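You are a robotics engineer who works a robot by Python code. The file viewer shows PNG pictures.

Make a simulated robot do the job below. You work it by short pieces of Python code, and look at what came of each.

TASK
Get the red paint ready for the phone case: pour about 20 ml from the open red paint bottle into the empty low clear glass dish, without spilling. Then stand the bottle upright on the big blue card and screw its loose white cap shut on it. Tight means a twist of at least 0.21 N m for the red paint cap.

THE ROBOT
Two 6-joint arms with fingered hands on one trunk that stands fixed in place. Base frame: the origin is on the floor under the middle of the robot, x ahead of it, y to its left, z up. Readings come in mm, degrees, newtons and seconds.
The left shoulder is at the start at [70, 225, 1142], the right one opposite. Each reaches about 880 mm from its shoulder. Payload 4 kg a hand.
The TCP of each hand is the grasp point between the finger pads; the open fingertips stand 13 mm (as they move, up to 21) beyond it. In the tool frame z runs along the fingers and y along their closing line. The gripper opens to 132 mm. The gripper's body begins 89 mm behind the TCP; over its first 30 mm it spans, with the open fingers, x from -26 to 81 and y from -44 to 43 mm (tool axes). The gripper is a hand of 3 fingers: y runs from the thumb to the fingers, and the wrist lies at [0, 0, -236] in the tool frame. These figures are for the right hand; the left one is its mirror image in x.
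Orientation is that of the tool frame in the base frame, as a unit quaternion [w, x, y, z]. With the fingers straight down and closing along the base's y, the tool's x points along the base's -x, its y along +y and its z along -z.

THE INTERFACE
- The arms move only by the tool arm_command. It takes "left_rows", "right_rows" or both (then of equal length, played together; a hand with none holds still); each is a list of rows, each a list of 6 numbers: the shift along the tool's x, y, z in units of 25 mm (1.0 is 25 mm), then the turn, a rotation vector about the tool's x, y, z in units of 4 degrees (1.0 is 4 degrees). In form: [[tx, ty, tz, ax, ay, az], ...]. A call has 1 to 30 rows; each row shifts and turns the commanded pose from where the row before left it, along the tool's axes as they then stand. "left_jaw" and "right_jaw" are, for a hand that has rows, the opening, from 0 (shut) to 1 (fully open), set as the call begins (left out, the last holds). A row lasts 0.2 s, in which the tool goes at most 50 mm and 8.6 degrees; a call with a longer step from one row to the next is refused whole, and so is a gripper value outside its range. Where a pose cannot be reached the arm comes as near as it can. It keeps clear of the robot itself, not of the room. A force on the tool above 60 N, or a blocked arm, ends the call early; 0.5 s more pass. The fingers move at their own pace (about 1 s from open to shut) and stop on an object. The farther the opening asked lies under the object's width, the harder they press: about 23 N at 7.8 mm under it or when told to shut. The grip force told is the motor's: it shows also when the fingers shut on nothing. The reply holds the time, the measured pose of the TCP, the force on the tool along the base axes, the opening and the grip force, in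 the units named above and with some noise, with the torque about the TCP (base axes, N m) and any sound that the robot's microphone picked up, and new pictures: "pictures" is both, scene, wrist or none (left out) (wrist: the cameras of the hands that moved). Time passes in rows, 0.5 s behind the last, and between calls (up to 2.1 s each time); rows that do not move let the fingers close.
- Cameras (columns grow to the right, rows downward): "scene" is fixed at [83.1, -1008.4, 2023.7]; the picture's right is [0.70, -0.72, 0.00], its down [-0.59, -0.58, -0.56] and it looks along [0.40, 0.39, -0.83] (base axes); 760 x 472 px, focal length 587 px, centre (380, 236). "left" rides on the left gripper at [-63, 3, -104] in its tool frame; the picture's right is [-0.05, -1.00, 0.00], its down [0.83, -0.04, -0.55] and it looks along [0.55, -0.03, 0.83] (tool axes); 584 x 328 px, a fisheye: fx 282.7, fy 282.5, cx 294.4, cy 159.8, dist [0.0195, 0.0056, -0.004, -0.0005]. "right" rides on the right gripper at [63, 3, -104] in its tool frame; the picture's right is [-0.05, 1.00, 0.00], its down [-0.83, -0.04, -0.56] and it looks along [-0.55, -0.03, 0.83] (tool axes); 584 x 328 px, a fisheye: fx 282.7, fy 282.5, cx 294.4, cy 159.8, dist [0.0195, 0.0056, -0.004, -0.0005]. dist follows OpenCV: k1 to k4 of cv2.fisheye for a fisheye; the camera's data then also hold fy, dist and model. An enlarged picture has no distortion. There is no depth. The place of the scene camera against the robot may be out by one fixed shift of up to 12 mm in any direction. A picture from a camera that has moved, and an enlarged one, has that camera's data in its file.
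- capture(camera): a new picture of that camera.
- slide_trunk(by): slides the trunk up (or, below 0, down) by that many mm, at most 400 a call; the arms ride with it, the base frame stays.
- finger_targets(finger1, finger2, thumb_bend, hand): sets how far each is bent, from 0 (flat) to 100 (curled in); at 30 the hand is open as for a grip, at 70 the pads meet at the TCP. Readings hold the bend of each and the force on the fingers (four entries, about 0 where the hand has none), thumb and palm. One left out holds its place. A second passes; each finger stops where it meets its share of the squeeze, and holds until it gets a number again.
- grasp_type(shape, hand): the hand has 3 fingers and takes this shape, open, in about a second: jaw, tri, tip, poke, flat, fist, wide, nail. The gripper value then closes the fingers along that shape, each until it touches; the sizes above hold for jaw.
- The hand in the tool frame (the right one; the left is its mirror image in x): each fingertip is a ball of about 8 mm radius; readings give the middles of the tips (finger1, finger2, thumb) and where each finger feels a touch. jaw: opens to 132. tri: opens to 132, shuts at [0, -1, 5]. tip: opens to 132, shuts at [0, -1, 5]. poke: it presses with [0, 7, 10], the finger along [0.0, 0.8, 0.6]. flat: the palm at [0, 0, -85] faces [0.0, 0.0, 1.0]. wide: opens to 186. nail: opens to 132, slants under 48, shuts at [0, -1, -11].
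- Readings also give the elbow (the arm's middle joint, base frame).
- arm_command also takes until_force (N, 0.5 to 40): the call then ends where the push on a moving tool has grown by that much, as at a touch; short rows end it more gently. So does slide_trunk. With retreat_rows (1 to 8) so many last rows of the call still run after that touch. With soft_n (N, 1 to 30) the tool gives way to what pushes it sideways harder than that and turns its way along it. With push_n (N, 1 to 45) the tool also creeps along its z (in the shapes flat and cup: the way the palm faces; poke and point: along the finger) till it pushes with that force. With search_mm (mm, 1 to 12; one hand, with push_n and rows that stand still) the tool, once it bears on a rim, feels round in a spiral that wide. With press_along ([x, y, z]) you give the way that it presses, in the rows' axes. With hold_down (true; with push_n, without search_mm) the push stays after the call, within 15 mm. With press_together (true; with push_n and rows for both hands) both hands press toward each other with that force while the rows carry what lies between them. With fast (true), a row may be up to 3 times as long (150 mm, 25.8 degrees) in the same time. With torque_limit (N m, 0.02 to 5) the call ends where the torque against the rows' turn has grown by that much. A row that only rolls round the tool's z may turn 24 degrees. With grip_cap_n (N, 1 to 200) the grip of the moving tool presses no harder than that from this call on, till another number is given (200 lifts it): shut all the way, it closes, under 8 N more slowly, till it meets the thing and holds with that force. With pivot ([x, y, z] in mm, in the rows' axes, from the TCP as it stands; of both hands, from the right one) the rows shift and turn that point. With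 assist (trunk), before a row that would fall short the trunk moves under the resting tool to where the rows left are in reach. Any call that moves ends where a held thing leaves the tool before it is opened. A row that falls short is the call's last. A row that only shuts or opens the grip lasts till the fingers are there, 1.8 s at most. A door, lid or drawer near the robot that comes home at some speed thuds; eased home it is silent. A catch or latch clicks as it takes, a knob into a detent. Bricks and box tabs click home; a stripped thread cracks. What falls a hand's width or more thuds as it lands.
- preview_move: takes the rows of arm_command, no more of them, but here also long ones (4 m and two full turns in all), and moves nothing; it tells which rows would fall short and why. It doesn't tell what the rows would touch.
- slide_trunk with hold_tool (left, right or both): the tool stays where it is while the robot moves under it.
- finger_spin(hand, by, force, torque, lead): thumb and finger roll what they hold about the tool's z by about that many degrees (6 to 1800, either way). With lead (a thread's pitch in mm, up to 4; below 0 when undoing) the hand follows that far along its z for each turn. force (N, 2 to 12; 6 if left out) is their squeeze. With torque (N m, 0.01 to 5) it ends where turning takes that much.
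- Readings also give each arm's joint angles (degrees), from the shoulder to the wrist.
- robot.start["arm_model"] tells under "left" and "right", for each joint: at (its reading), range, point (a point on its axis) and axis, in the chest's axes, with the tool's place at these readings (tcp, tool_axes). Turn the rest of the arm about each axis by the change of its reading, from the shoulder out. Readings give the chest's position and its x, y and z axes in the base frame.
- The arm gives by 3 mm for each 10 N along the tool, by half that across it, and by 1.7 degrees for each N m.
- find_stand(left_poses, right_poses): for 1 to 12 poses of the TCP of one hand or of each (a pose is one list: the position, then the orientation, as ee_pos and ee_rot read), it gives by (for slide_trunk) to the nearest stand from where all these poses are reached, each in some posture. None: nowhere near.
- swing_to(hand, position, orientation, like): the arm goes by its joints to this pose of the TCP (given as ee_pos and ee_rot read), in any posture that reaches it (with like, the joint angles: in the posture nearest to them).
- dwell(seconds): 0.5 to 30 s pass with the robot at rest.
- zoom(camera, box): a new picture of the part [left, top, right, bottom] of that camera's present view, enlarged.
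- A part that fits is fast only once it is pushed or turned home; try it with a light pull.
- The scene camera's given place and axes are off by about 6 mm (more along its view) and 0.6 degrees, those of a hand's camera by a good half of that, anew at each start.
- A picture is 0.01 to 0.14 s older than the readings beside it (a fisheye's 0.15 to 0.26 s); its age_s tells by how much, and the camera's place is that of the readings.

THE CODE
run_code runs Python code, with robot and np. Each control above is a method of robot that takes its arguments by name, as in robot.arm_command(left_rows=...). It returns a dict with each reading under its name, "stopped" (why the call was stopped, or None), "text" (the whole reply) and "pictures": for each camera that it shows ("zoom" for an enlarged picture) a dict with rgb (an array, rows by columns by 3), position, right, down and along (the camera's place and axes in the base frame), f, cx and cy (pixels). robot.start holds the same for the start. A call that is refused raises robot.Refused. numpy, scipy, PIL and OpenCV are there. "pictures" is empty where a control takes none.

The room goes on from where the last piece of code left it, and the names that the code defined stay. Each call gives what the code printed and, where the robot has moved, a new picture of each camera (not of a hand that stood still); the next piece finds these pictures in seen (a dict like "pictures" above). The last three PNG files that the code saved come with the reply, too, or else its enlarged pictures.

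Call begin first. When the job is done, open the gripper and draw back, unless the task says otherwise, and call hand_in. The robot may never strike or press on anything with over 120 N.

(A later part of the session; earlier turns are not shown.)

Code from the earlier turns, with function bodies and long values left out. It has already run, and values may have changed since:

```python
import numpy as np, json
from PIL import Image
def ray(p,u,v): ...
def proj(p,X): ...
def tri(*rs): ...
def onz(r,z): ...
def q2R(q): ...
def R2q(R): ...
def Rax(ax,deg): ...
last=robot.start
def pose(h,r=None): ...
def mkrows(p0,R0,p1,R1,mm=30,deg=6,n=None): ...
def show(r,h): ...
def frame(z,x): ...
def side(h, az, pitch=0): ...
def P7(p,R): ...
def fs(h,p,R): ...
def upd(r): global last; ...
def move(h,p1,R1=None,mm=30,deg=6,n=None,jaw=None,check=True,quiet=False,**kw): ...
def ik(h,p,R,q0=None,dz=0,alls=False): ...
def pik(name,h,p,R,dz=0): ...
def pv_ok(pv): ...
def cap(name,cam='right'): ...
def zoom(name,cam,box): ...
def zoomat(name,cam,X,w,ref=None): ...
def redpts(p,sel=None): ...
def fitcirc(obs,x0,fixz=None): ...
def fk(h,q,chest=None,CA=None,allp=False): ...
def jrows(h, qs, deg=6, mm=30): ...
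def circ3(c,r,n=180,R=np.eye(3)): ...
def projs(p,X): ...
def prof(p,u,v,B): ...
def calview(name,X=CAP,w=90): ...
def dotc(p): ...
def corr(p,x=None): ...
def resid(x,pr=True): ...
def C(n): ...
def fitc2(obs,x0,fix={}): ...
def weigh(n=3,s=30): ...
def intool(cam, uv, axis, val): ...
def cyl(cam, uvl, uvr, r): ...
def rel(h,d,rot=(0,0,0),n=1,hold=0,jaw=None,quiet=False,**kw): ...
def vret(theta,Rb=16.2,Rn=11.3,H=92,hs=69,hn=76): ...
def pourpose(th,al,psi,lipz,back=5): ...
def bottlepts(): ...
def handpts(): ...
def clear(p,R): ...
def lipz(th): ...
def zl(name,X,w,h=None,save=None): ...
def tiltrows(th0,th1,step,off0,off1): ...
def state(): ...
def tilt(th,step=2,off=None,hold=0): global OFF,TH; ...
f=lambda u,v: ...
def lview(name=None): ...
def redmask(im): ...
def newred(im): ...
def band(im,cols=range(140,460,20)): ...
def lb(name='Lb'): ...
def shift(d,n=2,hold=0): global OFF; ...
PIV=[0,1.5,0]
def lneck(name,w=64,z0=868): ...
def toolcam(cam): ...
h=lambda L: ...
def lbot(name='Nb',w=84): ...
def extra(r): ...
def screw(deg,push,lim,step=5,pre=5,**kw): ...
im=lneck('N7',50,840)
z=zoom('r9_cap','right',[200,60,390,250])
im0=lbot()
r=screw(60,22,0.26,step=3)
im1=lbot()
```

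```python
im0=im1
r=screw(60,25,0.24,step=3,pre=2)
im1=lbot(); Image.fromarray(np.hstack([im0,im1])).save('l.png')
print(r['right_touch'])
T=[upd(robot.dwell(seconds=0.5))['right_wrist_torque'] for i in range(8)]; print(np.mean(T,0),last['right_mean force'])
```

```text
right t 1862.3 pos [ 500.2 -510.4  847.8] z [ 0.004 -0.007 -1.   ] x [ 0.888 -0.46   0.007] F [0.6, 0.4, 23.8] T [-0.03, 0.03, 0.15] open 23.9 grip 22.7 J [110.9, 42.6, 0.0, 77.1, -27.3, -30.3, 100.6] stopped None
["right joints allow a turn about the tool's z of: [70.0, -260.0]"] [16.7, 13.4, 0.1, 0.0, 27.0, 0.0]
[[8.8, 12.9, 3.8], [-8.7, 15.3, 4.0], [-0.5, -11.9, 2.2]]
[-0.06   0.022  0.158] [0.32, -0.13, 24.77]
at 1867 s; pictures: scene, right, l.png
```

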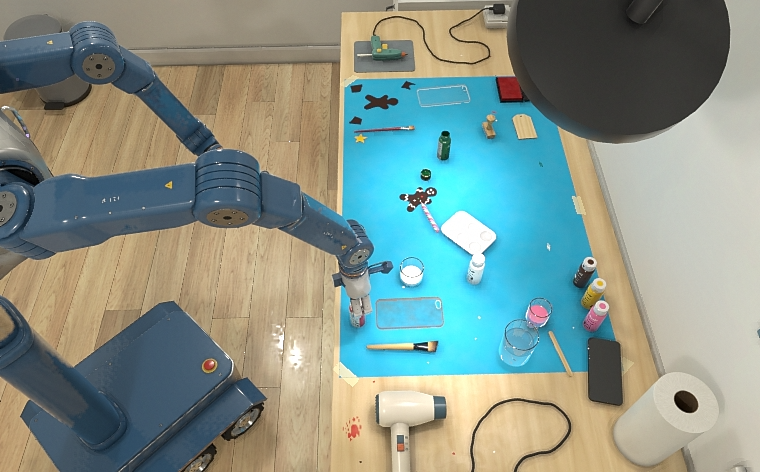

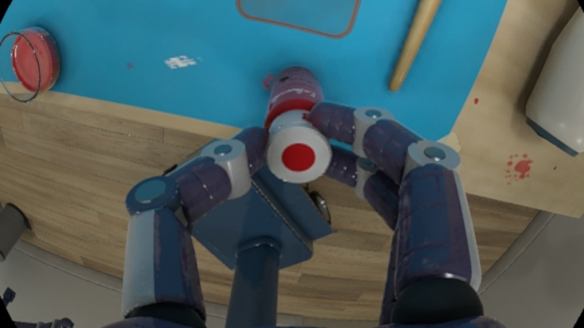

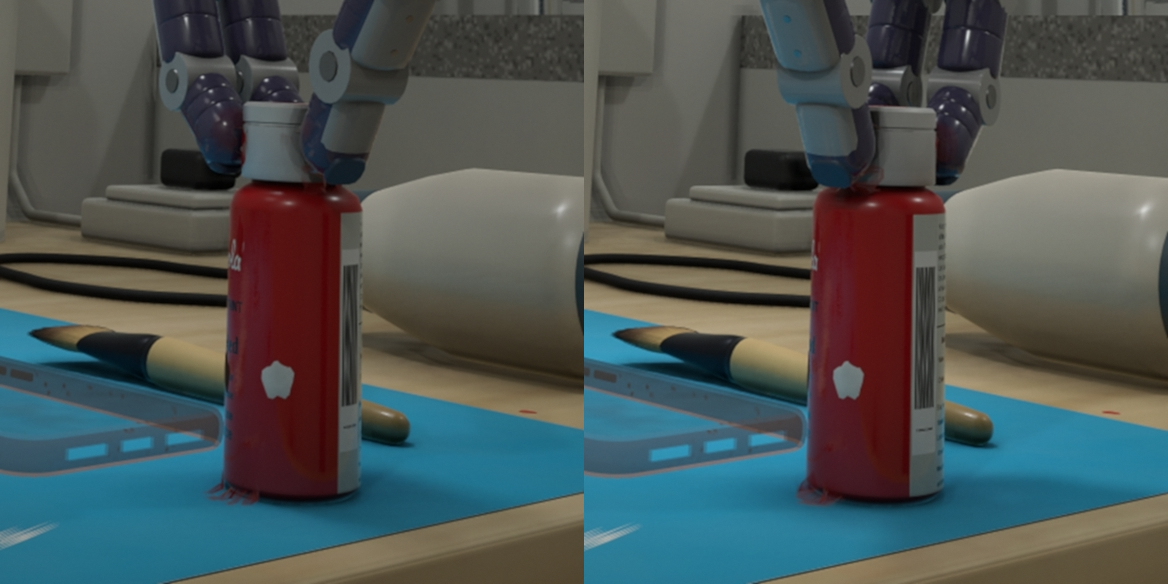

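```python
r=rel('right',(0,0,0),rot=(0,0,-1.5),n=1,pivot=PIV)
r=rel('right',(0,0,0),n=10,push_n=1.5)
r=rel('right',(0,0,0),n=3,jaw=0.33)
r=rel('right',(0,0,-4),n=2)
r=rel('right',(0,0,0),rot=(0,0,-130),n=16,pivot=PIV,hold=2)
im1=lbot(); Image.fromarray(im1).save('l.png')
z=zoom('r10_cap','right',[200,60,390,250]); Image.fromarray(z['rgb']).save('r.png')
im=lneck('N8',50,840); Image.fromarray(im).resize((876,876),Image.LANCZOS).save('l2.png')
```

```text
right t 1867.3 pos [ 500.1 -510.1  847.6] z [ 0.004 -0.007 -1.   ] x [ 0.897 -0.442  0.007] F [1.1, -1.1, 25.7] T [-0.03, 0.04, 0.08] open 23.8 grip 23.2 J [110.9, 42.5, 0.0, 77.1, -27.3, -30.3, 99.4] stopped None
right t 1869.5 pos [ 496.6 -511.   850.6] z [-0.005 -0.003 -1.   ] x [ 0.896 -0.444 -0.003] F [0.7, 0.1, 0.0] T [0.0, -0.04, 0.0] open 23.0 grip 23.3 J [112.4, 43.4, 0.0, 78.5, -29.7, -30.9, 101.1] stopped None
right t 1871.2 pos [ 496.7 -511.3  850.3] z [-0.005 -0.003 -1.   ] x [ 0.896 -0.444 -0.003] F [-0.6, 0.7, -0.8] T [0.0, -0.03, 0.01] open 43.9 grip 0.0 J [112.4, 43.4, 0.0, 78.4, -29.5, -31.0, 101.0] stopped None
right t 1871.9 pos [ 496.6 -510.5  854.6] z [-0.005 -0.003 -1.   ] x [ 0.896 -0.444 -0.003] F [0.0, 0.3, 0.0] T [-0.04, 0.0, -0.01] open 43.8 grip 0.1 J [113.2, 43.7, 0.0, 79.0, -30.7, -31.2, 101.8] stopped None
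right t 1875.8 pos [ 494.6 -512.6  854.2] z [-0.003 -0.    -1.   ] x [-0.236  0.972  0.   ] F [0.1, 0.5, -0.1] T [-0.03, -0.01, -0.03] open 43.8 grip 0.1 J [113.3, 44.3, 0.0, 79.1, -31.1, -31.1, -28.4] stopped None
at 1876 s; pictures: scene, right, l.png, r.png, l2.png
```

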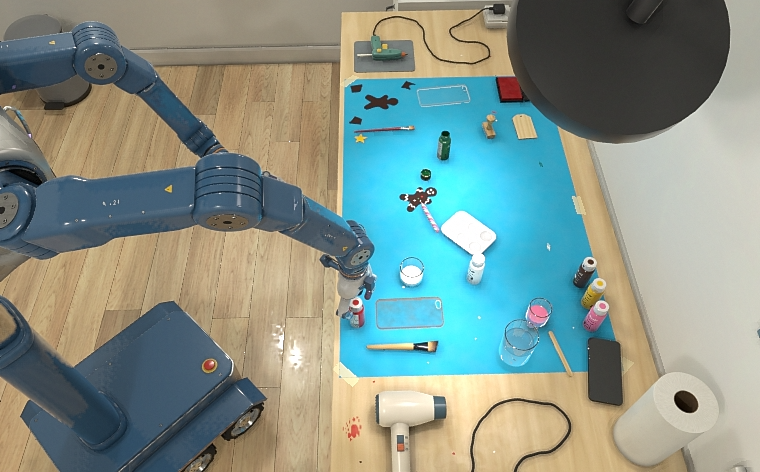

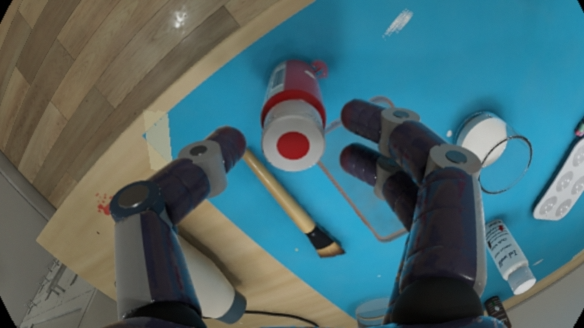

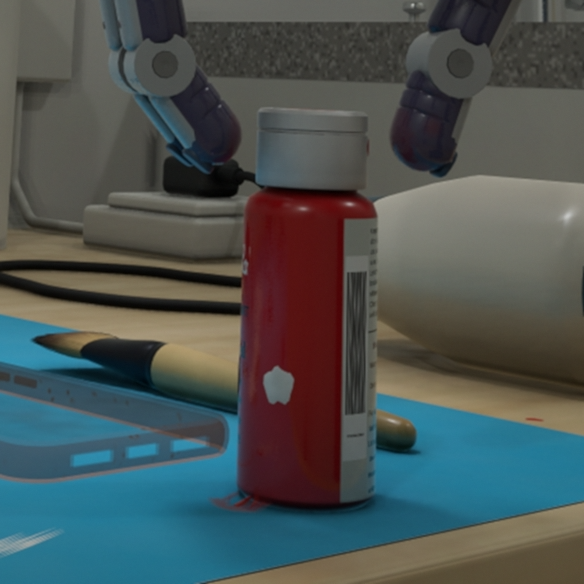

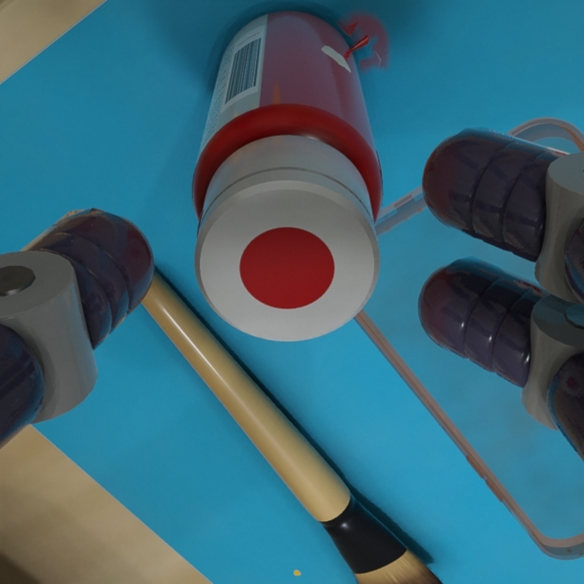

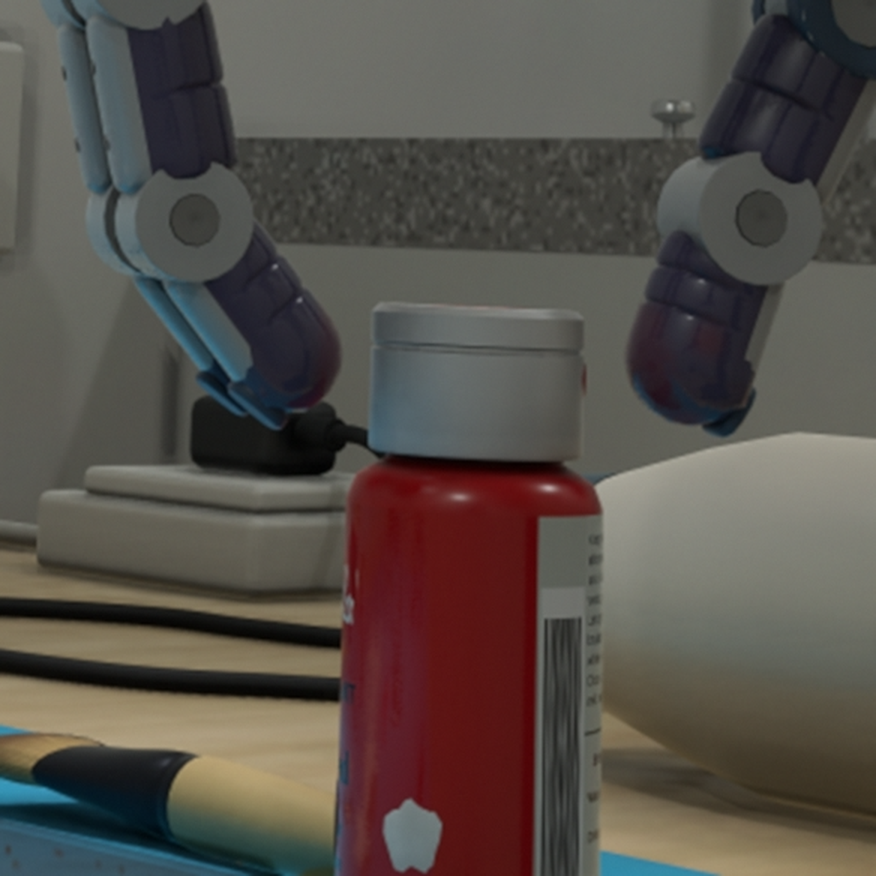

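```python
r=rel('right',(3.0,-1.7,0),n=3,hold=2)
r=rel('right',(0,0,0),n=3,jaw=0.24)
r=rel('right',(0,0,0),n=5,jaw=0.0); print(r['right_touch'],r['right_mean force'])
def wrench(n=6):
    T=[];F=[]
    for i in range(n):
        d=upd(robot.dwell(seconds=0.5)); T.append(d['right_wrist_torque']);F.append(d['right_wrist_force'])
    T=np.mean(T,0);F=np.mean(F,0)
    cop=np.array([-(T[1]+.091*F[0]),T[0]-.091*F[1]])/max(F[2],1)*1000
    print('F',F.round(1),'T',T.round(3),'cop',cop.round(1)); return F,T
ims=[lneck('N9',50,840)]
for P_ in (20,30,38):
    r=rel('right',(0,0,0),n=7,push_n=P_); print(r['right_touch'],r['right_finger forces'])
    wrench(2)
ims.append(lneck('N10',50,840)); Image.fromarray(np.hstack(ims)).save('l.png')
```

```text
right t 1876.9 pos [ 492.1 -508.8  854.6] z [-0.004 -0.002 -1.   ] x [-0.234  0.972 -0.001] F [-1.2, -0.2, 0.0] T [0.01, 0.0, 0.02] open 43.8 grip 0.2 J [114.0, 44.6, 0.0, 80.1, -32.6, -30.8, -27.1] stopped None
right t 1877.9 pos [ 492.2 -508.8  854.7] z [-0.004 -0.002 -1.   ] x [-0.234  0.972 -0.001] F [-0.6, -0.5, 0.8] T [0.01, -0.01, 0.0] open 31.4 grip 0.0 J [113.9, 44.6, 0.0, 80.1, -32.6, -30.8, -27.1] stopped None
right t 1879.3 pos [ 492.9 -510.1  853.8] z [-0.004 -0.002 -1.   ] x [-0.234  0.972 -0.001] F [-0.5, -0.4, -0.4] T [-0.02, 0.0, -0.02] open 21.1 grip 16.1 J [114.0, 44.5, 0.0, 80.1, -32.5, -30.9, -27.0] stopped None
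[[6.4, 13.2, 4.8], [-10.1, 14.4, 4.9], [-1.7, -12.4, 3.8]] [-0.04, 0.14, 0.11]
right t 1881.3 pos [ 493.1 -509.2  851.5] z [ 0.001 -0.006 -1.   ] x [-0.234  0.972 -0.006] F [-2.5, 1.3, 18.8] T [-0.09, -0.01, -0.04] open 23.0 grip 23.5 J [112.5, 43.8, 0.0, 79.2, -30.6, -30.1, -28.4] stopped None
[[7.3, 12.5, 3.3], [-9.8, 14.4, 4.5], [-1.2, -13.0, 2.6]] [9.8, 13.9, 0.0, 0.1, 26.0, 0.0]
F [-2.8  0.9 18.5] T [-0.07 -0.02 -0.03] cop [15.1 -8.2]
right t 1884.0 pos [ 493.7 -509.3  849.9] z [ 0.009 -0.007 -1.   ] x [-0.237  0.971 -0.009] F [-5.0, -0.6, 28.9] T [-0.1, 0.02, -0.03] open 24.4 grip 22.5 J [111.8, 43.3, 0.0, 78.6, -29.4, -29.8, -29.1] stopped None
[[6.9, 10.7, 2.6], [-10.5, 13.1, 3.6], [-1.9, -14.1, 3.5]] [9.6, 15.4, 0.1, 0.0, 28.4, 0.1]
F [-4.  -1.2 28.9] T [-0.12   0.05  -0.035] cop [10.9 -0.2]
right t 1886.8 pos [ 493.7 -508.7  847.7] z [ 0.009 -0.007 -1.   ] x [-0.239  0.971 -0.009] F [-3.5, -0.1, 39.5] T [-0.1, 0.04, -0.06] open 25.9 grip 22.9 J [111.2, 43.1, 0.0, 78.1, -28.5, -29.6, -29.8] stopped None
[[7.0, 11.2, 3.6], [-10.0, 12.4, 3.6], [-1.4, -13.7, 1.8]] [10.6, 16.6, 0.1, 0.0, 30.6, 0.1]
F [-4.5 -1.  38.6] T [-0.115  0.025 -0.03 ] cop [10.  -0.7]
at 1888 s; pictures: scene, right, left, l.png
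```

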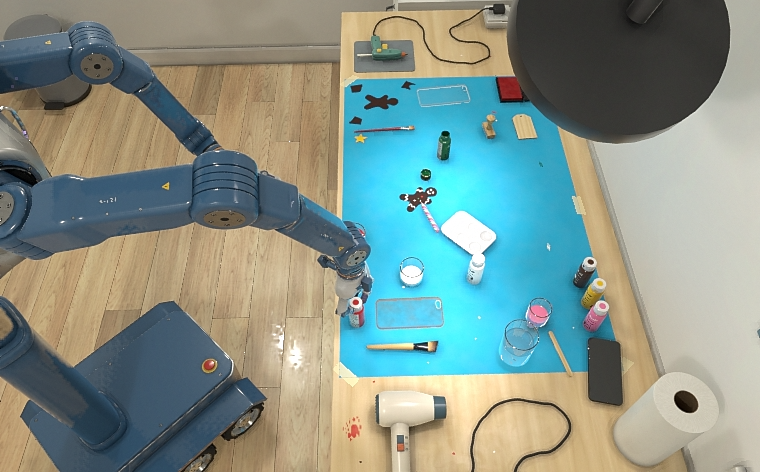

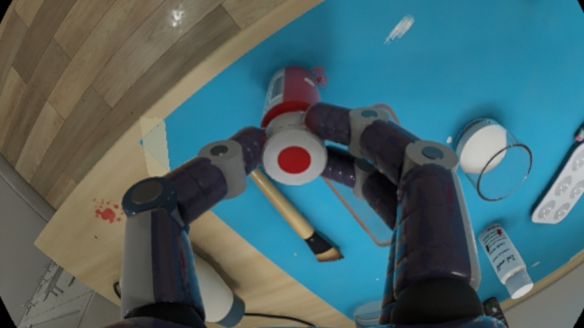

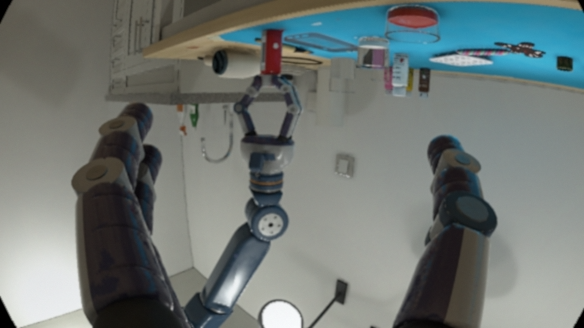

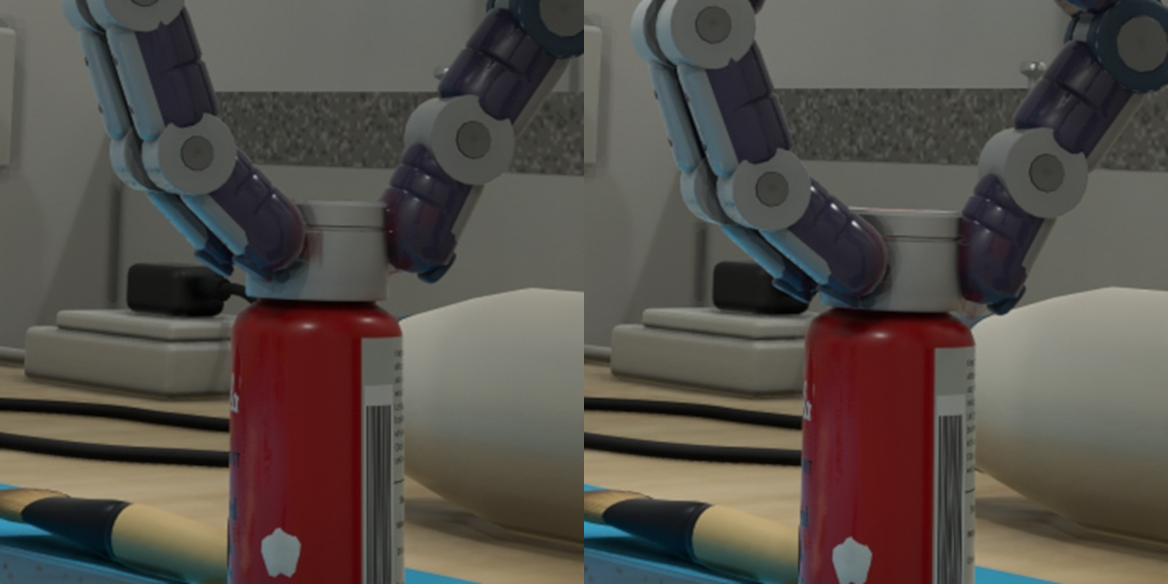

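```python
r=rel('right',(0,-1.3,0),n=2,hold=2,push_n=40,quiet=True); wrench(3)
ims=[lbot()]
PIV=[-1,0.5,0]
for i in range(5):
    r=rel('right',(0,0,0),rot=(0,0,4),n=2,pivot=PIV,push_n=40,torque_limit=0.3,quiet=True)
    print(r['right_ee_pos'],r['right_joint angles'][6],r['stopped'],r['right_opening']); F,T=wrench(4)
    if T[2]>0.30: break
ims.append(lbot()); Image.fromarray(np.hstack(ims)).save('l.png')
im=lneck('N11',50,840); Image.fromarray(im).resize((876,876),Image.LANCZOS).save('l2.png')
```

```text
F [-2.8 -1.8 40.2] T [-0.103 -0.017 -0.02 ] cop [6.7 1.6]
[494.3, -508.3, 846.7] -26.6 None 26.7
F [-2.3  0.9 39.3] T [-0.1   -0.06   0.112] cop [ 6.8 -4.6]
[493.9, -506.5, 847.4] -22.9 None 26.7
F [-2.6  1.3 38.6] T [-0.092 -0.068  0.178] cop [ 7.8 -5.5]
[494.1, -506.5, 847.0] -19.0 None 26.8
F [-0.2  2.2 38.1] T [-0.098 -0.098  0.192] cop [ 2.9 -7.9]
[494.1, -507.8, 846.0] -15.0 None 26.9
F [-0.8  1.5 39.6] T [-0.09  -0.072  0.212] cop [ 3.8 -5.7]
[494.2, -507.7, 845.5] -10.5 None 27.0
F [ 0.   1.1 37.9] T [-0.13  -0.045  0.212] cop [ 1.1 -6.1]
at 1907 s; pictures: scene, right, l.png, l2.png
```

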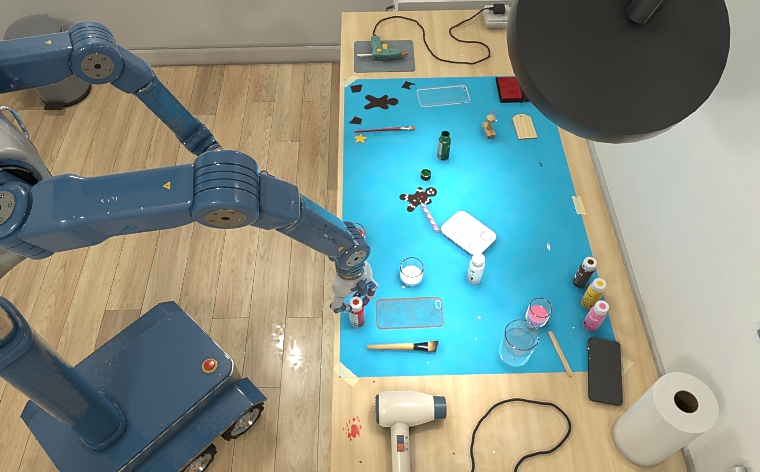

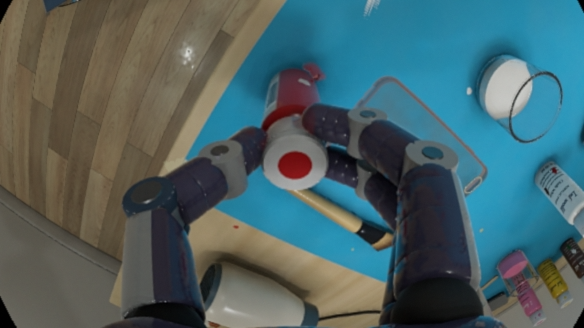

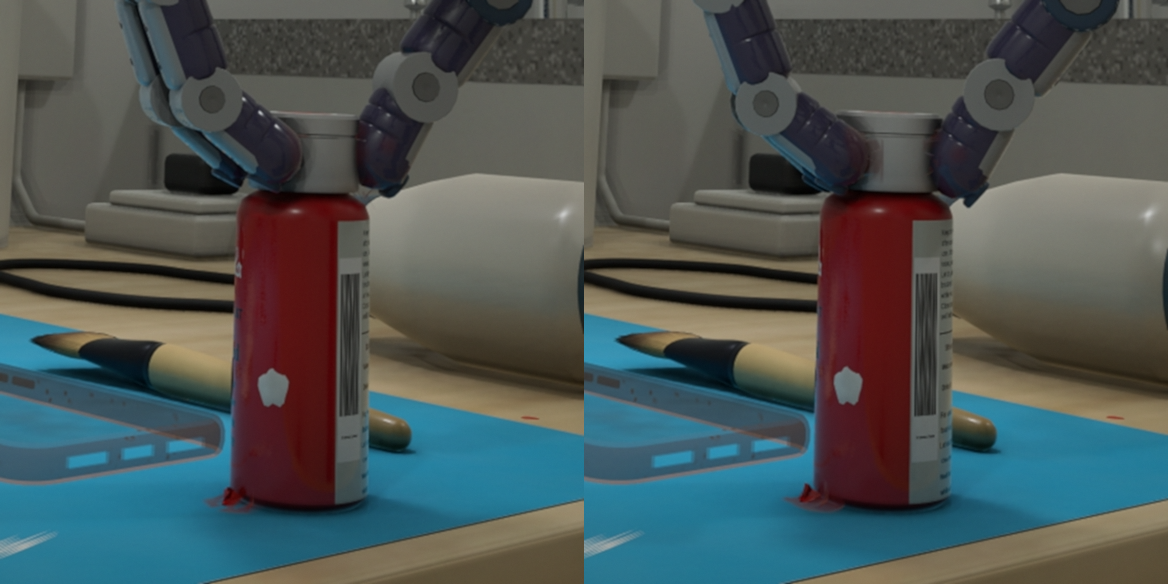

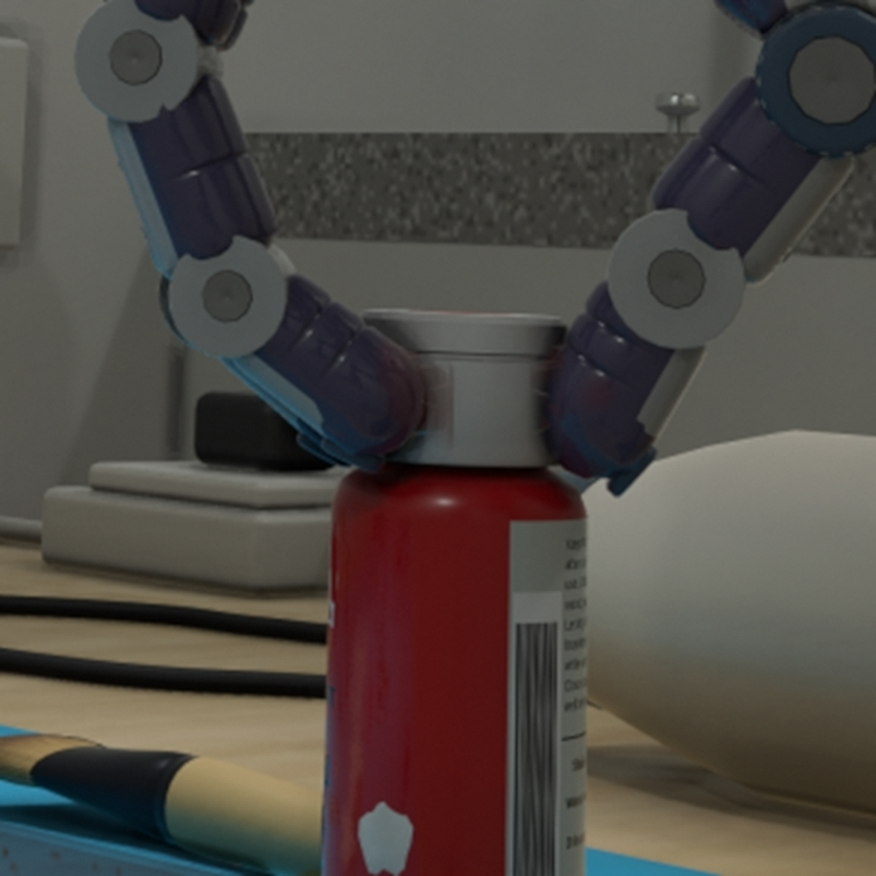

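```python
r=rel('right',(0,0,0),rot=(0,0,-14),n=4,pivot=PIV,push_n=34,quiet=True); wrench(2)
r=rel('right',(0,0,0),rot=(0,0,3),n=1,pivot=PIV,push_n=25,quiet=True); wrench(1)
r=rel('right',(0,0,0),n=12,push_n=1.5)
r=rel('right',(0,0,0),n=3,jaw=0.36)
r=rel('right',(0,0,-60),n=6)
im=lbot(); Image.fromarray(im).save('l.png')
BN=np.array([778,-212.])
for dz in (-340,-390,-440,-490):
    for az,pit in ((-55,0),(-58,5)):
        R=side('left',az,pit)@Rax([0,0,1],180); q,e=ik('left',np.r_[BN-3*R[:2,2],795],R,[90,-20,0,30,-80,40,-70],dz)
        print(dz,'L',az,pit,q.round(1),round(e,1))
    for pit in (55,62):
        R=side('right',0,pit)@Rax([0,0,1],180); q,e=ik('right',np.r_[BN,850],R,[120,0,0,30,0,-60,-90],dz)
        print(dz,'R',pit,q.round(1),round(e,1))
```

```text
F [-1.   0.4 33.2] T [-0.135 -0.04  -0.145] cop [ 4.1 -5.2]
F [ 0.5  2.6 28.9] T [-0.13 -0.06 -0.01] cop [  0.5 -12.7]
right t 1913.5 pos [ 490.7 -509.8  849.9] z [ 0.  0. -1.] x [-0.081  0.997  0.   ] F [0.2, 0.7, 1.2] T [0.0, -0.05, 0.0] open 21.7 grip 16.0 J [113.1, 44.4, 0.0, 79.9, -31.5, -30.0, -18.9] stopped None
right t 1915.4 pos [ 491.2 -510.1  848.9] z [-0.001  0.001 -1.   ] x [-0.081  0.997  0.001] F [0.0, 0.2, -0.7] T [0.0, -0.03, -0.04] open 47.7 grip 0.1 J [112.8, 44.3, 0.0, 79.7, -31.2, -30.1, -19.1] stopped None
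right t 1917.0 pos [ 492.  -510.4  907.7] z [ 0.001 -0.001 -1.   ] x [-0.081  0.997 -0.001] F [-0.3, 1.0, 0.5] T [-0.01, 0.02, -0.01] open 47.7 grip 0.0 J [125.5, 49.3, 0.0, 85.8, -45.1, -37.3, -9.9] stopped None
-340 L -55 0 [ 94.6 -23.    0.   35.5 -49.9  45.8 -48.6] 10.7
-340 L -58 5 [ 97.5 -23.    0.   36.7 -58.1  43.4 -41. ] 4.3
-340 R 55 [135.2  -1.5   0.   69.2   0.5 -29.9 -88.9] 0.0
-340 R 62 [130.9  -1.3   0.   58.5   0.4 -43.4 -89. ] 0.0
-390 L -55 0 [101.9 -23.    0.   39.9 -51.2  46.2 -44.1] 17.0
-390 L -58 5 [104.2 -23.    0.   40.1 -59.9  43.9 -36. ] 9.4
-390 R 55 [138.   -1.4   0.   64.9   0.5 -37.  -89. ] 0.0
-390 R 62 [132.8  -1.3   0.   52.7   0.4 -50.9 -89. ] 0.0
-440 L -55 0 [108.2 -23.    0.   42.3 -53.4  45.6 -38.5] 20.6
-440 L -58 5 [110.  -23.    0.   41.6 -62.8  43.6 -29.8] 11.9
-440 R 55 [139.5  -1.3   0.   58.4   0.4 -45.  -89. ] 0.0
-440 R 62 [132.8  -1.2   0.   43.8   0.3 -59.9 -89. ] 0.0
-490 L -55 0 [113.7 -23.    0.   42.9 -56.6  44.3 -32. ] 21.6
-490 L -58 5 [115.  -23.    0.   41.5 -66.6  42.6 -22.7] 11.8
-490 R 55 [139.2  -1.2   0.   49.    0.3 -54.2 -89. ] 0.0
-490 R 62 [128.9  -1.1   0.   27.5   0.2 -72.3 -89. ] 0.0
at 1917 s; pictures: scene, right, left, l.png
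```

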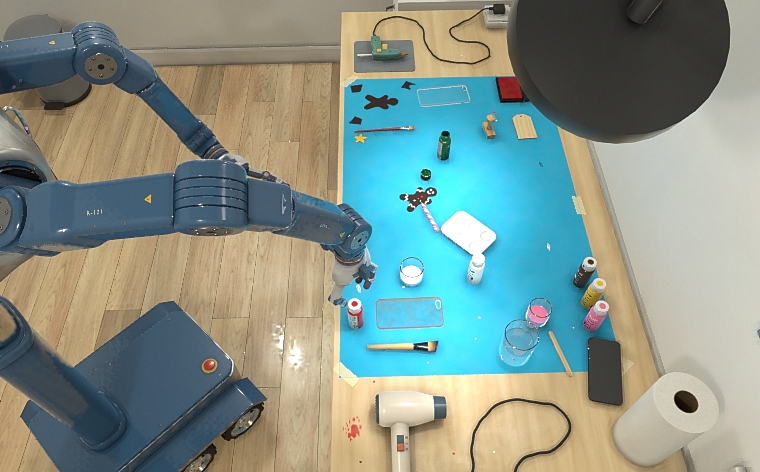

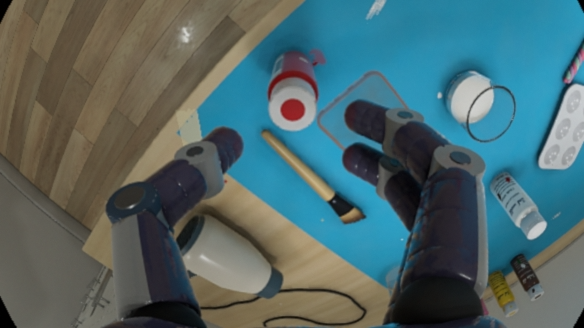

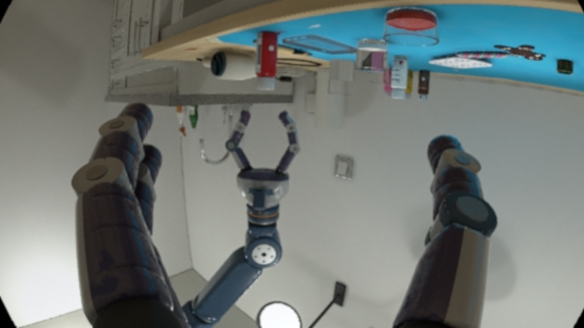

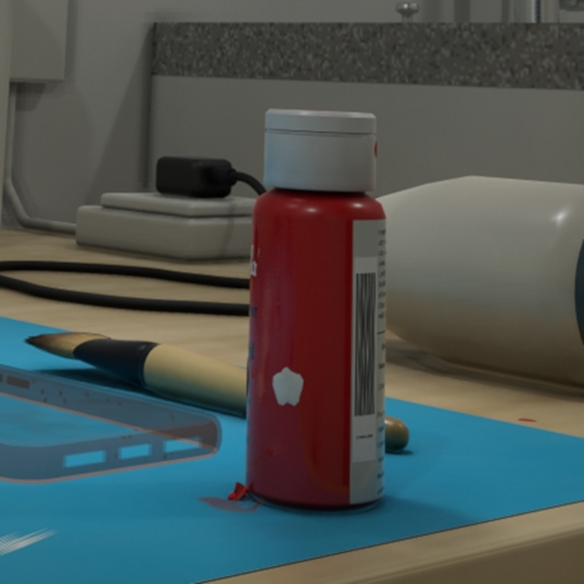

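```python
for BN in ([790,-200],[805,-185],[820,-170]):
  BN=np.array(BN,float)
  for dz in (-250,-300,-350,-400):
    best=[]
    for az in (-45,-50,-55,-60,-65,-70):
        R=side('left',az,0)@Rax([0,0,1],180); q,e=ik('left',np.r_[BN-3*R[:2,2],797],R,[90,-20,0,30,-80,40,-70],dz)
        if e<0.5: best.append((az,round(q[1],1),round(q[3])))
    rp=[]
    for pit in (55,60,65,70):
        R=side('right',3,pit)@Rax([0,0,1],180); q,e=ik('right',np.r_[BN,850],R,[120,0,0,30,0,-60,-90],dz)
        if e<0.5: rp.append((pit,round(q[3])))
    print(BN,dz,'L',[(a,float(b),c) for a,b,c in best],'R',rp)
```

```text
[ 790. -200.] -250 L [(-50, -22.3, 11)] R [(55, 68), (60, 61), (65, 53), (70, 42)]
[ 790. -200.] -300 L [(-55, -21.8, 27)] R [(55, 67), (60, 60), (65, 50), (70, 38)]
[ 790. -200.] -350 L [(-55, -22.9, 38), (-60, -20.7, 27)] R [(55, 64), (60, 56), (65, 45), (70, 30)]
[ 790. -200.] -400 L [(-60, -21.4, 35), (-65, -19.2, 17)] R [(55, 59), (60, 49), (65, 36)]
[ 805. -185.] -250 L [(-45, -22.1, 7)] R [(55, 62), (60, 54), (65, 44), (70, 29)]
[ 805. -185.] -300 L [(-50, -21.7, 29)] R [(55, 61), (60, 52), (65, 41), (70, 21)]
[ 805. -185.] -350 L [(-50, -22.9, 40), (-55, -20.6, 31)] R [(55, 57), (60, 48), (65, 34)]
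[ 805. -185.] -400 L [(-55, -21.3, 38), (-60, -19.2, 26)] R [(55, 52), (60, 40), (65, 16)]
[ 820. -170.] -250 L [] R [(55, 55), (60, 46), (65, 33)]
[ 820. -170.] -300 L [(-45, -21.7, 30), (-50, -19.5, 14)] R [(55, 54), (60, 43), (65, 27)]
[ 820. -170.] -350 L [(-45, -22.8, 40), (-50, -20.6, 33), (-55, -18.4, 18)] R [(55, 50), (60, 38)]
[ 820. -170.] -400 L [(-50, -21.3, 40), (-55, -19.1, 30)] R [(55, 43), (60, 26)]
at 1917 s; pictures: none, as the robot has not moved
```

```python
BN=np.array([805,-185.]); B1=np.array([491,-510.])
def RS(az,pit=60): return side('right',az,pit)@Rax([0,0,1],180)
for dz in (0,-100,-200,-370):
    for az in (-60,-30,0,30):
        s=ik('right',np.r_[B1,852],RS(az),dz=dz)
        print(dz,az,[x.round().astype(int).tolist() for x in s if x[5]<0 and x[1]<90])
```

```text
0 -60 [[115, 41, 0, 103, -133, -34, 60]]
0 -30 [[120, 58, 0, 105, -159, -28, 39]]
0 0 [[126, 72, 0, 99, -148, -9, -13]]
0 30 [[120, 68, 0, 86, 9, -18, 167]]
-100 -60 [[137, 53, 0, 112, -120, -46, 34]]
-100 -30 []
-100 0 []
-100 30 []
-200 -60 [[160, 63, 0, 117, -110, -62, 15]]
-200 -30 []
-200 0 []
-200 30 []
-370 -60 []
-370 -30 []
-370 0 []
-370 30 []
at 1917 s; pictures: none, as the robot has not moved
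```

```python
r=move('left',(640,40,960),side('left',-55,10)@Rax([0,0,1],180),mm=25,deg=5)
r=move('right',(545,-445,1010),side('right',45,90),mm=25,deg=6)
pt=np.array([500,-440,1010.]);R=side('right',-40,25)
s=ik('right',pt,R); q=[x for x in s if x[5]>0 and x[1]<90][0]
rows,P=jrows('right',[last['right_joint angles'],q]); print(min(p[2] for p,_ in P))
if min(p[2] for p,_ in P)>950:
    r=upd(robot.swing_to(hand='right',position=pt.tolist(),orientation=R2q(R),like=q.tolist()));show(r,'right')
    r=move('right',(440,-459,900),side('right',-45,8),mm=25,jaw=0.52)
    r=move('right',(449,-468,803),side('right',-45,0),mm=15)
    p=cap('q2'); z=zoom('q2_bot','right',[200,0,390,200]); Image.fromarray(z['rgb']).save('r.png')
```

```text
left t 1919.4 pos [641.1  40.5 960.1] z [ 0.566 -0.807 -0.169] x [ 0.096 -0.139  0.986] F [0.5, -0.5, -1.1] T [0.03, 0.02, -0.01] open 132.2 grip 0.1 J [99.4, 1.0, 0.0, 87.3, -58.0, 74.2, -80.7] stopped None
right t 1921.7 pos [ 543.1 -445.7 1012.1] z [ 0.003 -0.003 -1.   ] x [0.709 0.705 0.   ] F [0.2, 0.4, -0.2] T [-0.01, -0.03, 0.02] open 47.7 grip 0.0 J [136.3, 37.5, 0.0, 88.5, -36.8, -46.2, 44.0] stopped None
966.2484533570503
right t 1925.3 pos [ 499.3 -440.3 1009.8] z [ 0.69  -0.586 -0.425] x [ 0.324 -0.275  0.905] F [-0.9, -0.3, 0.5] T [0.0, 0.04, 0.0] open 48.0 grip 0.0 J [124.6, 37.0, 0.0, 132.8, 15.3, 83.4, 73.6] stopped None
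right t 1927.6 pos [ 441.1 -460.2  900.7] z [ 0.705 -0.695 -0.142] x [ 0.103 -0.099  0.99 ] F [0.0, 0.2, 0.1] T [0.02, -0.02, -0.02] open 68.2 grip 0.0 J [84.9, 18.1, 0.0, 112.6, 27.3, 106.6, 104.4] stopped None
right t 1929.6 pos [ 447.8 -468.3  802.3] z [ 0.712 -0.703  0.001] x [0.001 0.001 1.   ] F [-0.7, -0.4, 0.5] T [0.05, 0.01, 0.01] open 68.2 grip 0.1 J [62.2, 10.9, 0.0, 80.2, 36.0, 102.3, 105.1] stopped None
at 1930 s; pictures: scene, right, left, r.png
```

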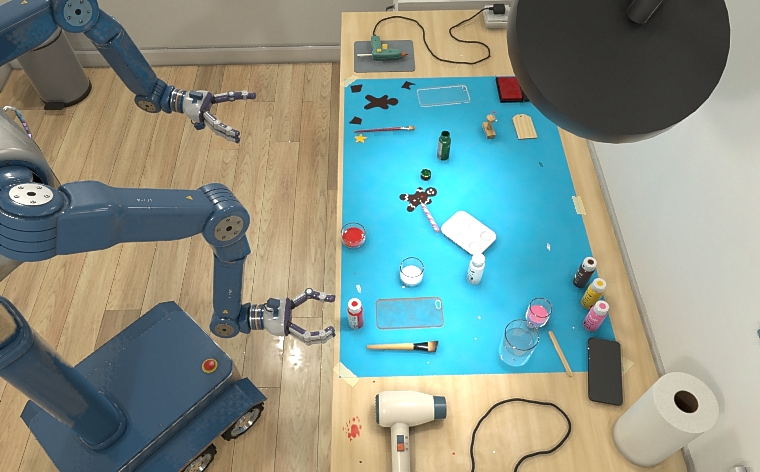

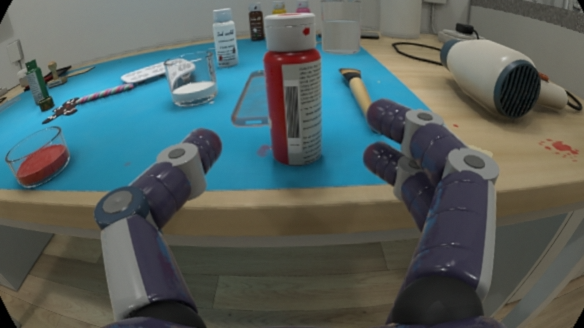

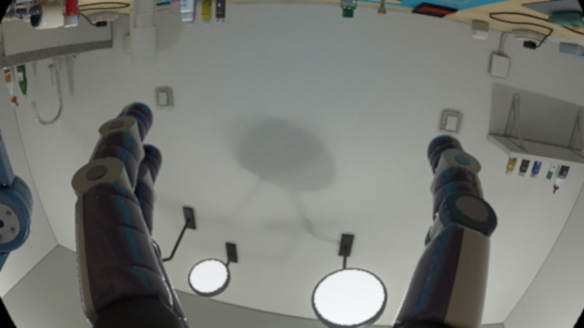

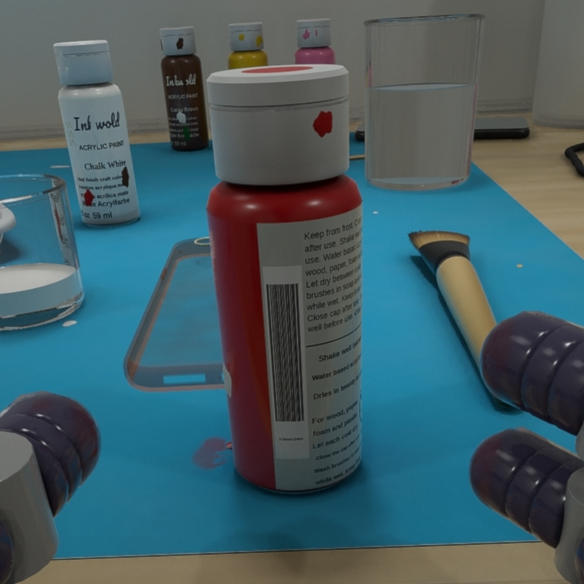

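```python
c_=cyl(C('q2_bot'),(207,215),(362,205),17.5); print(c_, cyl(C('q2_bot'),(232,450),(363,450),17.5))
dy=float(np.clip(c_[0]-2.5,-4,4)); dzz=float(np.clip(c_[1]-2,55,63)); print(dy,dzz)
r=rel('right',(-1.5,dy,dzz),n=10,until_force=4)
r=rel('right',(0,0,0),n=3,jaw=0.34)
z=zoom('s9','scene',[300,275,390,345]); Image.fromarray(z['rgb']).save('s.png')
```

```text
[ 0.8 61.3] [ 1.7 57.6]
-1.7 59.3
right t 1932.4 pos [ 494.1 -507.3  801.6] z [ 0.711 -0.704 -0.   ] x [-0.  0.  1.] F [0.4, -0.2, -0.2] T [0.01, 0.01, 0.01] open 68.2 grip 0.1 J [63.1, 15.0, 0.0, 72.2, 31.3, 94.5, 100.8] stopped None
right t 1933.9 pos [ 493.7 -507.3  801.5] z [ 0.709 -0.705  0.002] x [-0.001  0.002  1.   ] F [0.0, 0.1, -0.2] T [-0.02, -0.01, -0.01] open 44.6 grip 0.1 J [63.1, 15.1, 0.0, 72.3, 31.3, 94.5, 100.9] stopped None
at 1934 s; pictures: scene, right, s.png
```

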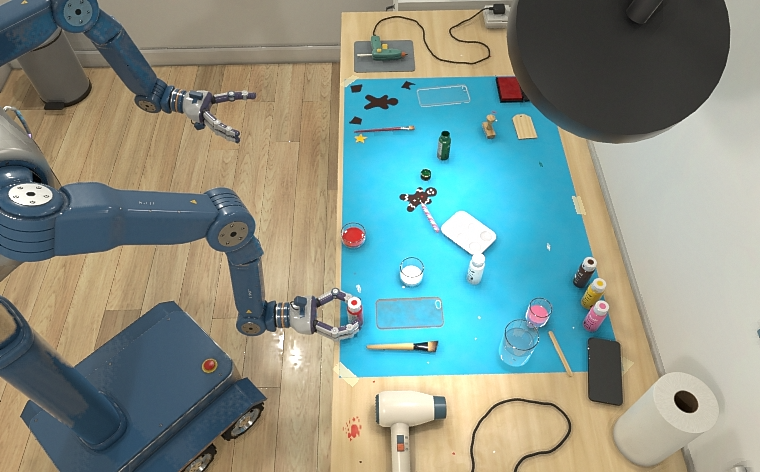

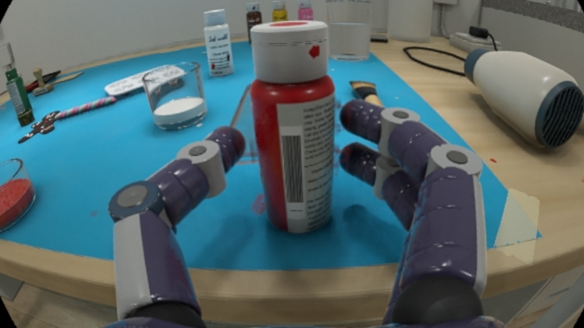

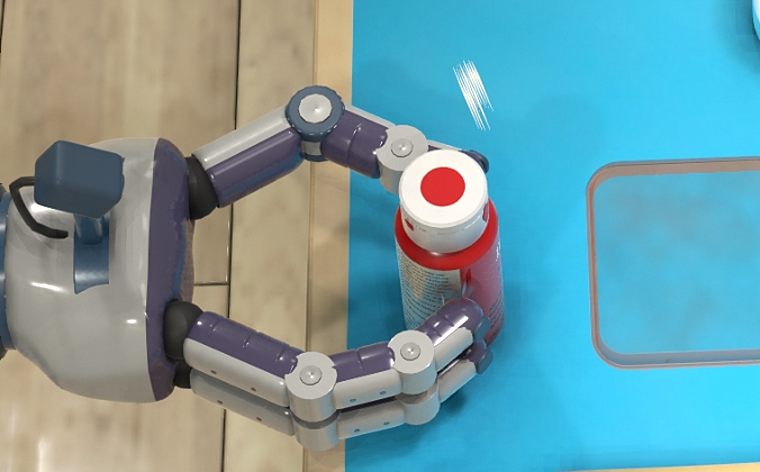

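```python
r=rel('right',(0,0.5,-2.5),n=2)
r=rel('right',(0,0,0),n=6,jaw=0.0,grip_cap_n=16); print(r['right_touch'],r['right_finger forces'])
ZG2=pose('right')[0][2]
r=rel('right',(15,0,0),n=4)
r=rel('right',(65,0,0),n=5)
d=upd(robot.dwell(seconds=5)); print(d['right_mean force'])
z=zoom('stain','right',[200,170,400,328]); Image.fromarray(z['rgb']).save('r.png')
```

```text
right t 1934.9 pos [ 490.9 -506.7  802.4] z [ 0.707 -0.707  0.002] x [-0.001  0.002  1.   ] F [0.2, -0.2, 0.5] T [0.03, -0.02, -0.01] open 45.2 grip 0.0 J [63.2, 15.0, 0.0, 72.8, 31.3, 94.8, 101.1] stopped None
right t 1936.6 pos [ 491.1 -506.6  802.4] z [ 0.709 -0.705  0.002] x [-0.001  0.002  1.   ] F [-0.6, 0.2, -0.2] T [0.01, 0.02, -0.02] open 29.9 grip 16.4 J [63.2, 15.0, 0.0, 72.8, 31.3, 94.8, 101.0] stopped None
[[12.3, 16.9, 5.3], [-11.0, 16.4, 6.2], [-0.7, -16.1, 3.1]] [6.9, 7.4, 0.1, 0.1, 14.5, 0.0]
right t 1937.8 pos [ 489.3 -507.4  817. ] z [ 0.71  -0.705 -0.001] x [-0.001 -0.001  1.   ] F [-0.2, -0.3, -1.5] T [-0.01, -0.02, 0.0] open 29.9 grip 15.7 J [66.2, 15.9, 0.0, 77.2, 30.3, 96.4, 101.4] stopped None
right t 1939.3 pos [ 490.6 -505.6  880.4] z [ 0.704 -0.71   0.003] x [-0.003  0.001  1.   ] F [0.2, 0.0, -0.8] T [0.0, -0.02, -0.02] open 29.9 grip 16.2 J [78.5, 19.9, 0.0, 93.7, 26.4, 102.3, 100.7] stopped None
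[0.03, -0.02, -0.48]
at 1944 s; pictures: scene, right, r.png
```

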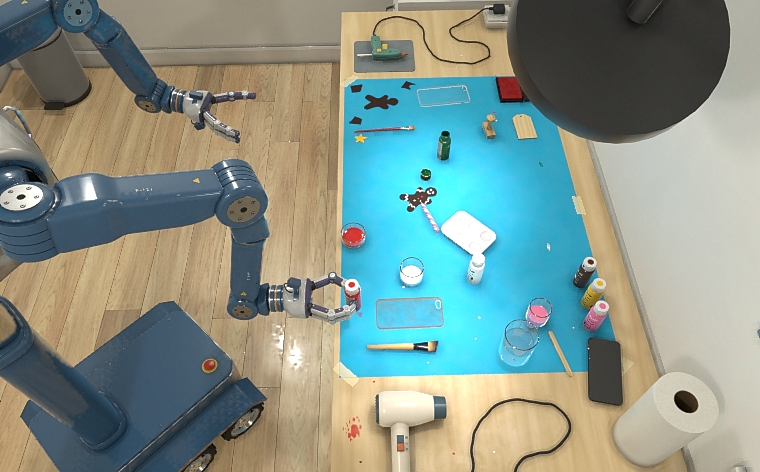

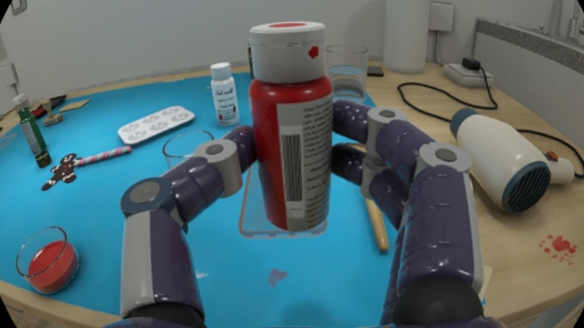

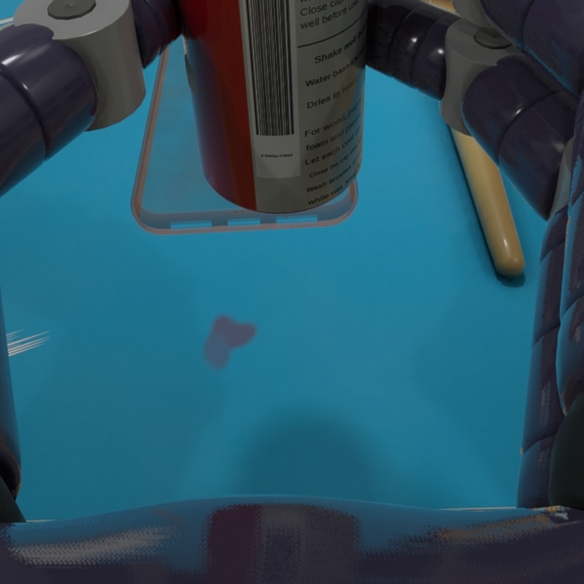

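```python
r=move('right',(600,-400,885),side('right',-30,0),mm=18,deg=3)
r=move('right',(735,-255,885),side('right',-10,0),mm=18,deg=3)
for dz in (-120,-240,-370):
    pl_,Rl_=pose('left'); pr_,Rr_=pose('right')
    print(dz,ik('left',pl_,Rl_,last['left_joint angles'],dz)[0].round(),ik('right',pr_,Rr_,last['right_joint angles'],dz)[0].round())
r=upd(robot.slide_trunk(by=-120,hold_tool='both')); show(r,'right');show(r,'left');print(r['chest position'])
```

```text
right t 1946.5 pos [ 599.8 -398.6  887.1] z [ 0.867 -0.498  0.   ] x [0. 0. 1.] F [0.1, 0.0, -1.1] T [-0.01, 0.0, -0.02] open 29.7 grip 16.2 J [81.2, 8.9, 0.0, 86.9, 21.2, 95.8, 93.8] stopped None
right t 1949.8 pos [ 734.8 -255.8  886.3] z [ 0.985 -0.175  0.002] x [-0.001  0.006  1.   ] F [0.3, -0.4, -0.6] T [0.0, -0.01, 0.0] open 29.7 grip 16.1 J [78.2, -1.3, 0.0, 64.4, 11.7, 77.8, 86.9] stopped None
-120 [120.   1.   0. 103. -59.  71. -76.] [101.  -2.   0.  90.  12.  80.  88.]
-240 [139.   1.   0. 109. -64.  65. -65.] [121.  -2.   0. 104.  12.  74.  87.]
-370 [155.   1.   0. 108. -73.  58. -46.] [141.  -2.   0. 111.  13.  61.  85.]
right t 1952.3 pos [ 735.3 -256.7  886.9] z [ 0.984 -0.176  0.004] x [-0.004 -0.001  1.   ] F [-0.5, -0.5, -0.2] T [0.0, 0.01, 0.03] open 29.7 grip 15.7 J [100.1, -1.6, 0.0, 88.7, 11.9, 80.1, 88.3] stopped None
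left t 1952.3 pos [641.6  40.3 961.3] z [ 0.567 -0.807 -0.168] x [ 0.095 -0.138  0.986] F [0.6, 0.4, -0.7] T [-0.01, 0.04, 0.0] open 132.2 grip 0.1 J [119.1, 1.1, 0.0, 101.8, -59.5, 71.1, -76.3] stopped None
[22.3, -0.3, 1174.0]
at 1952 s; pictures: scene, right
```

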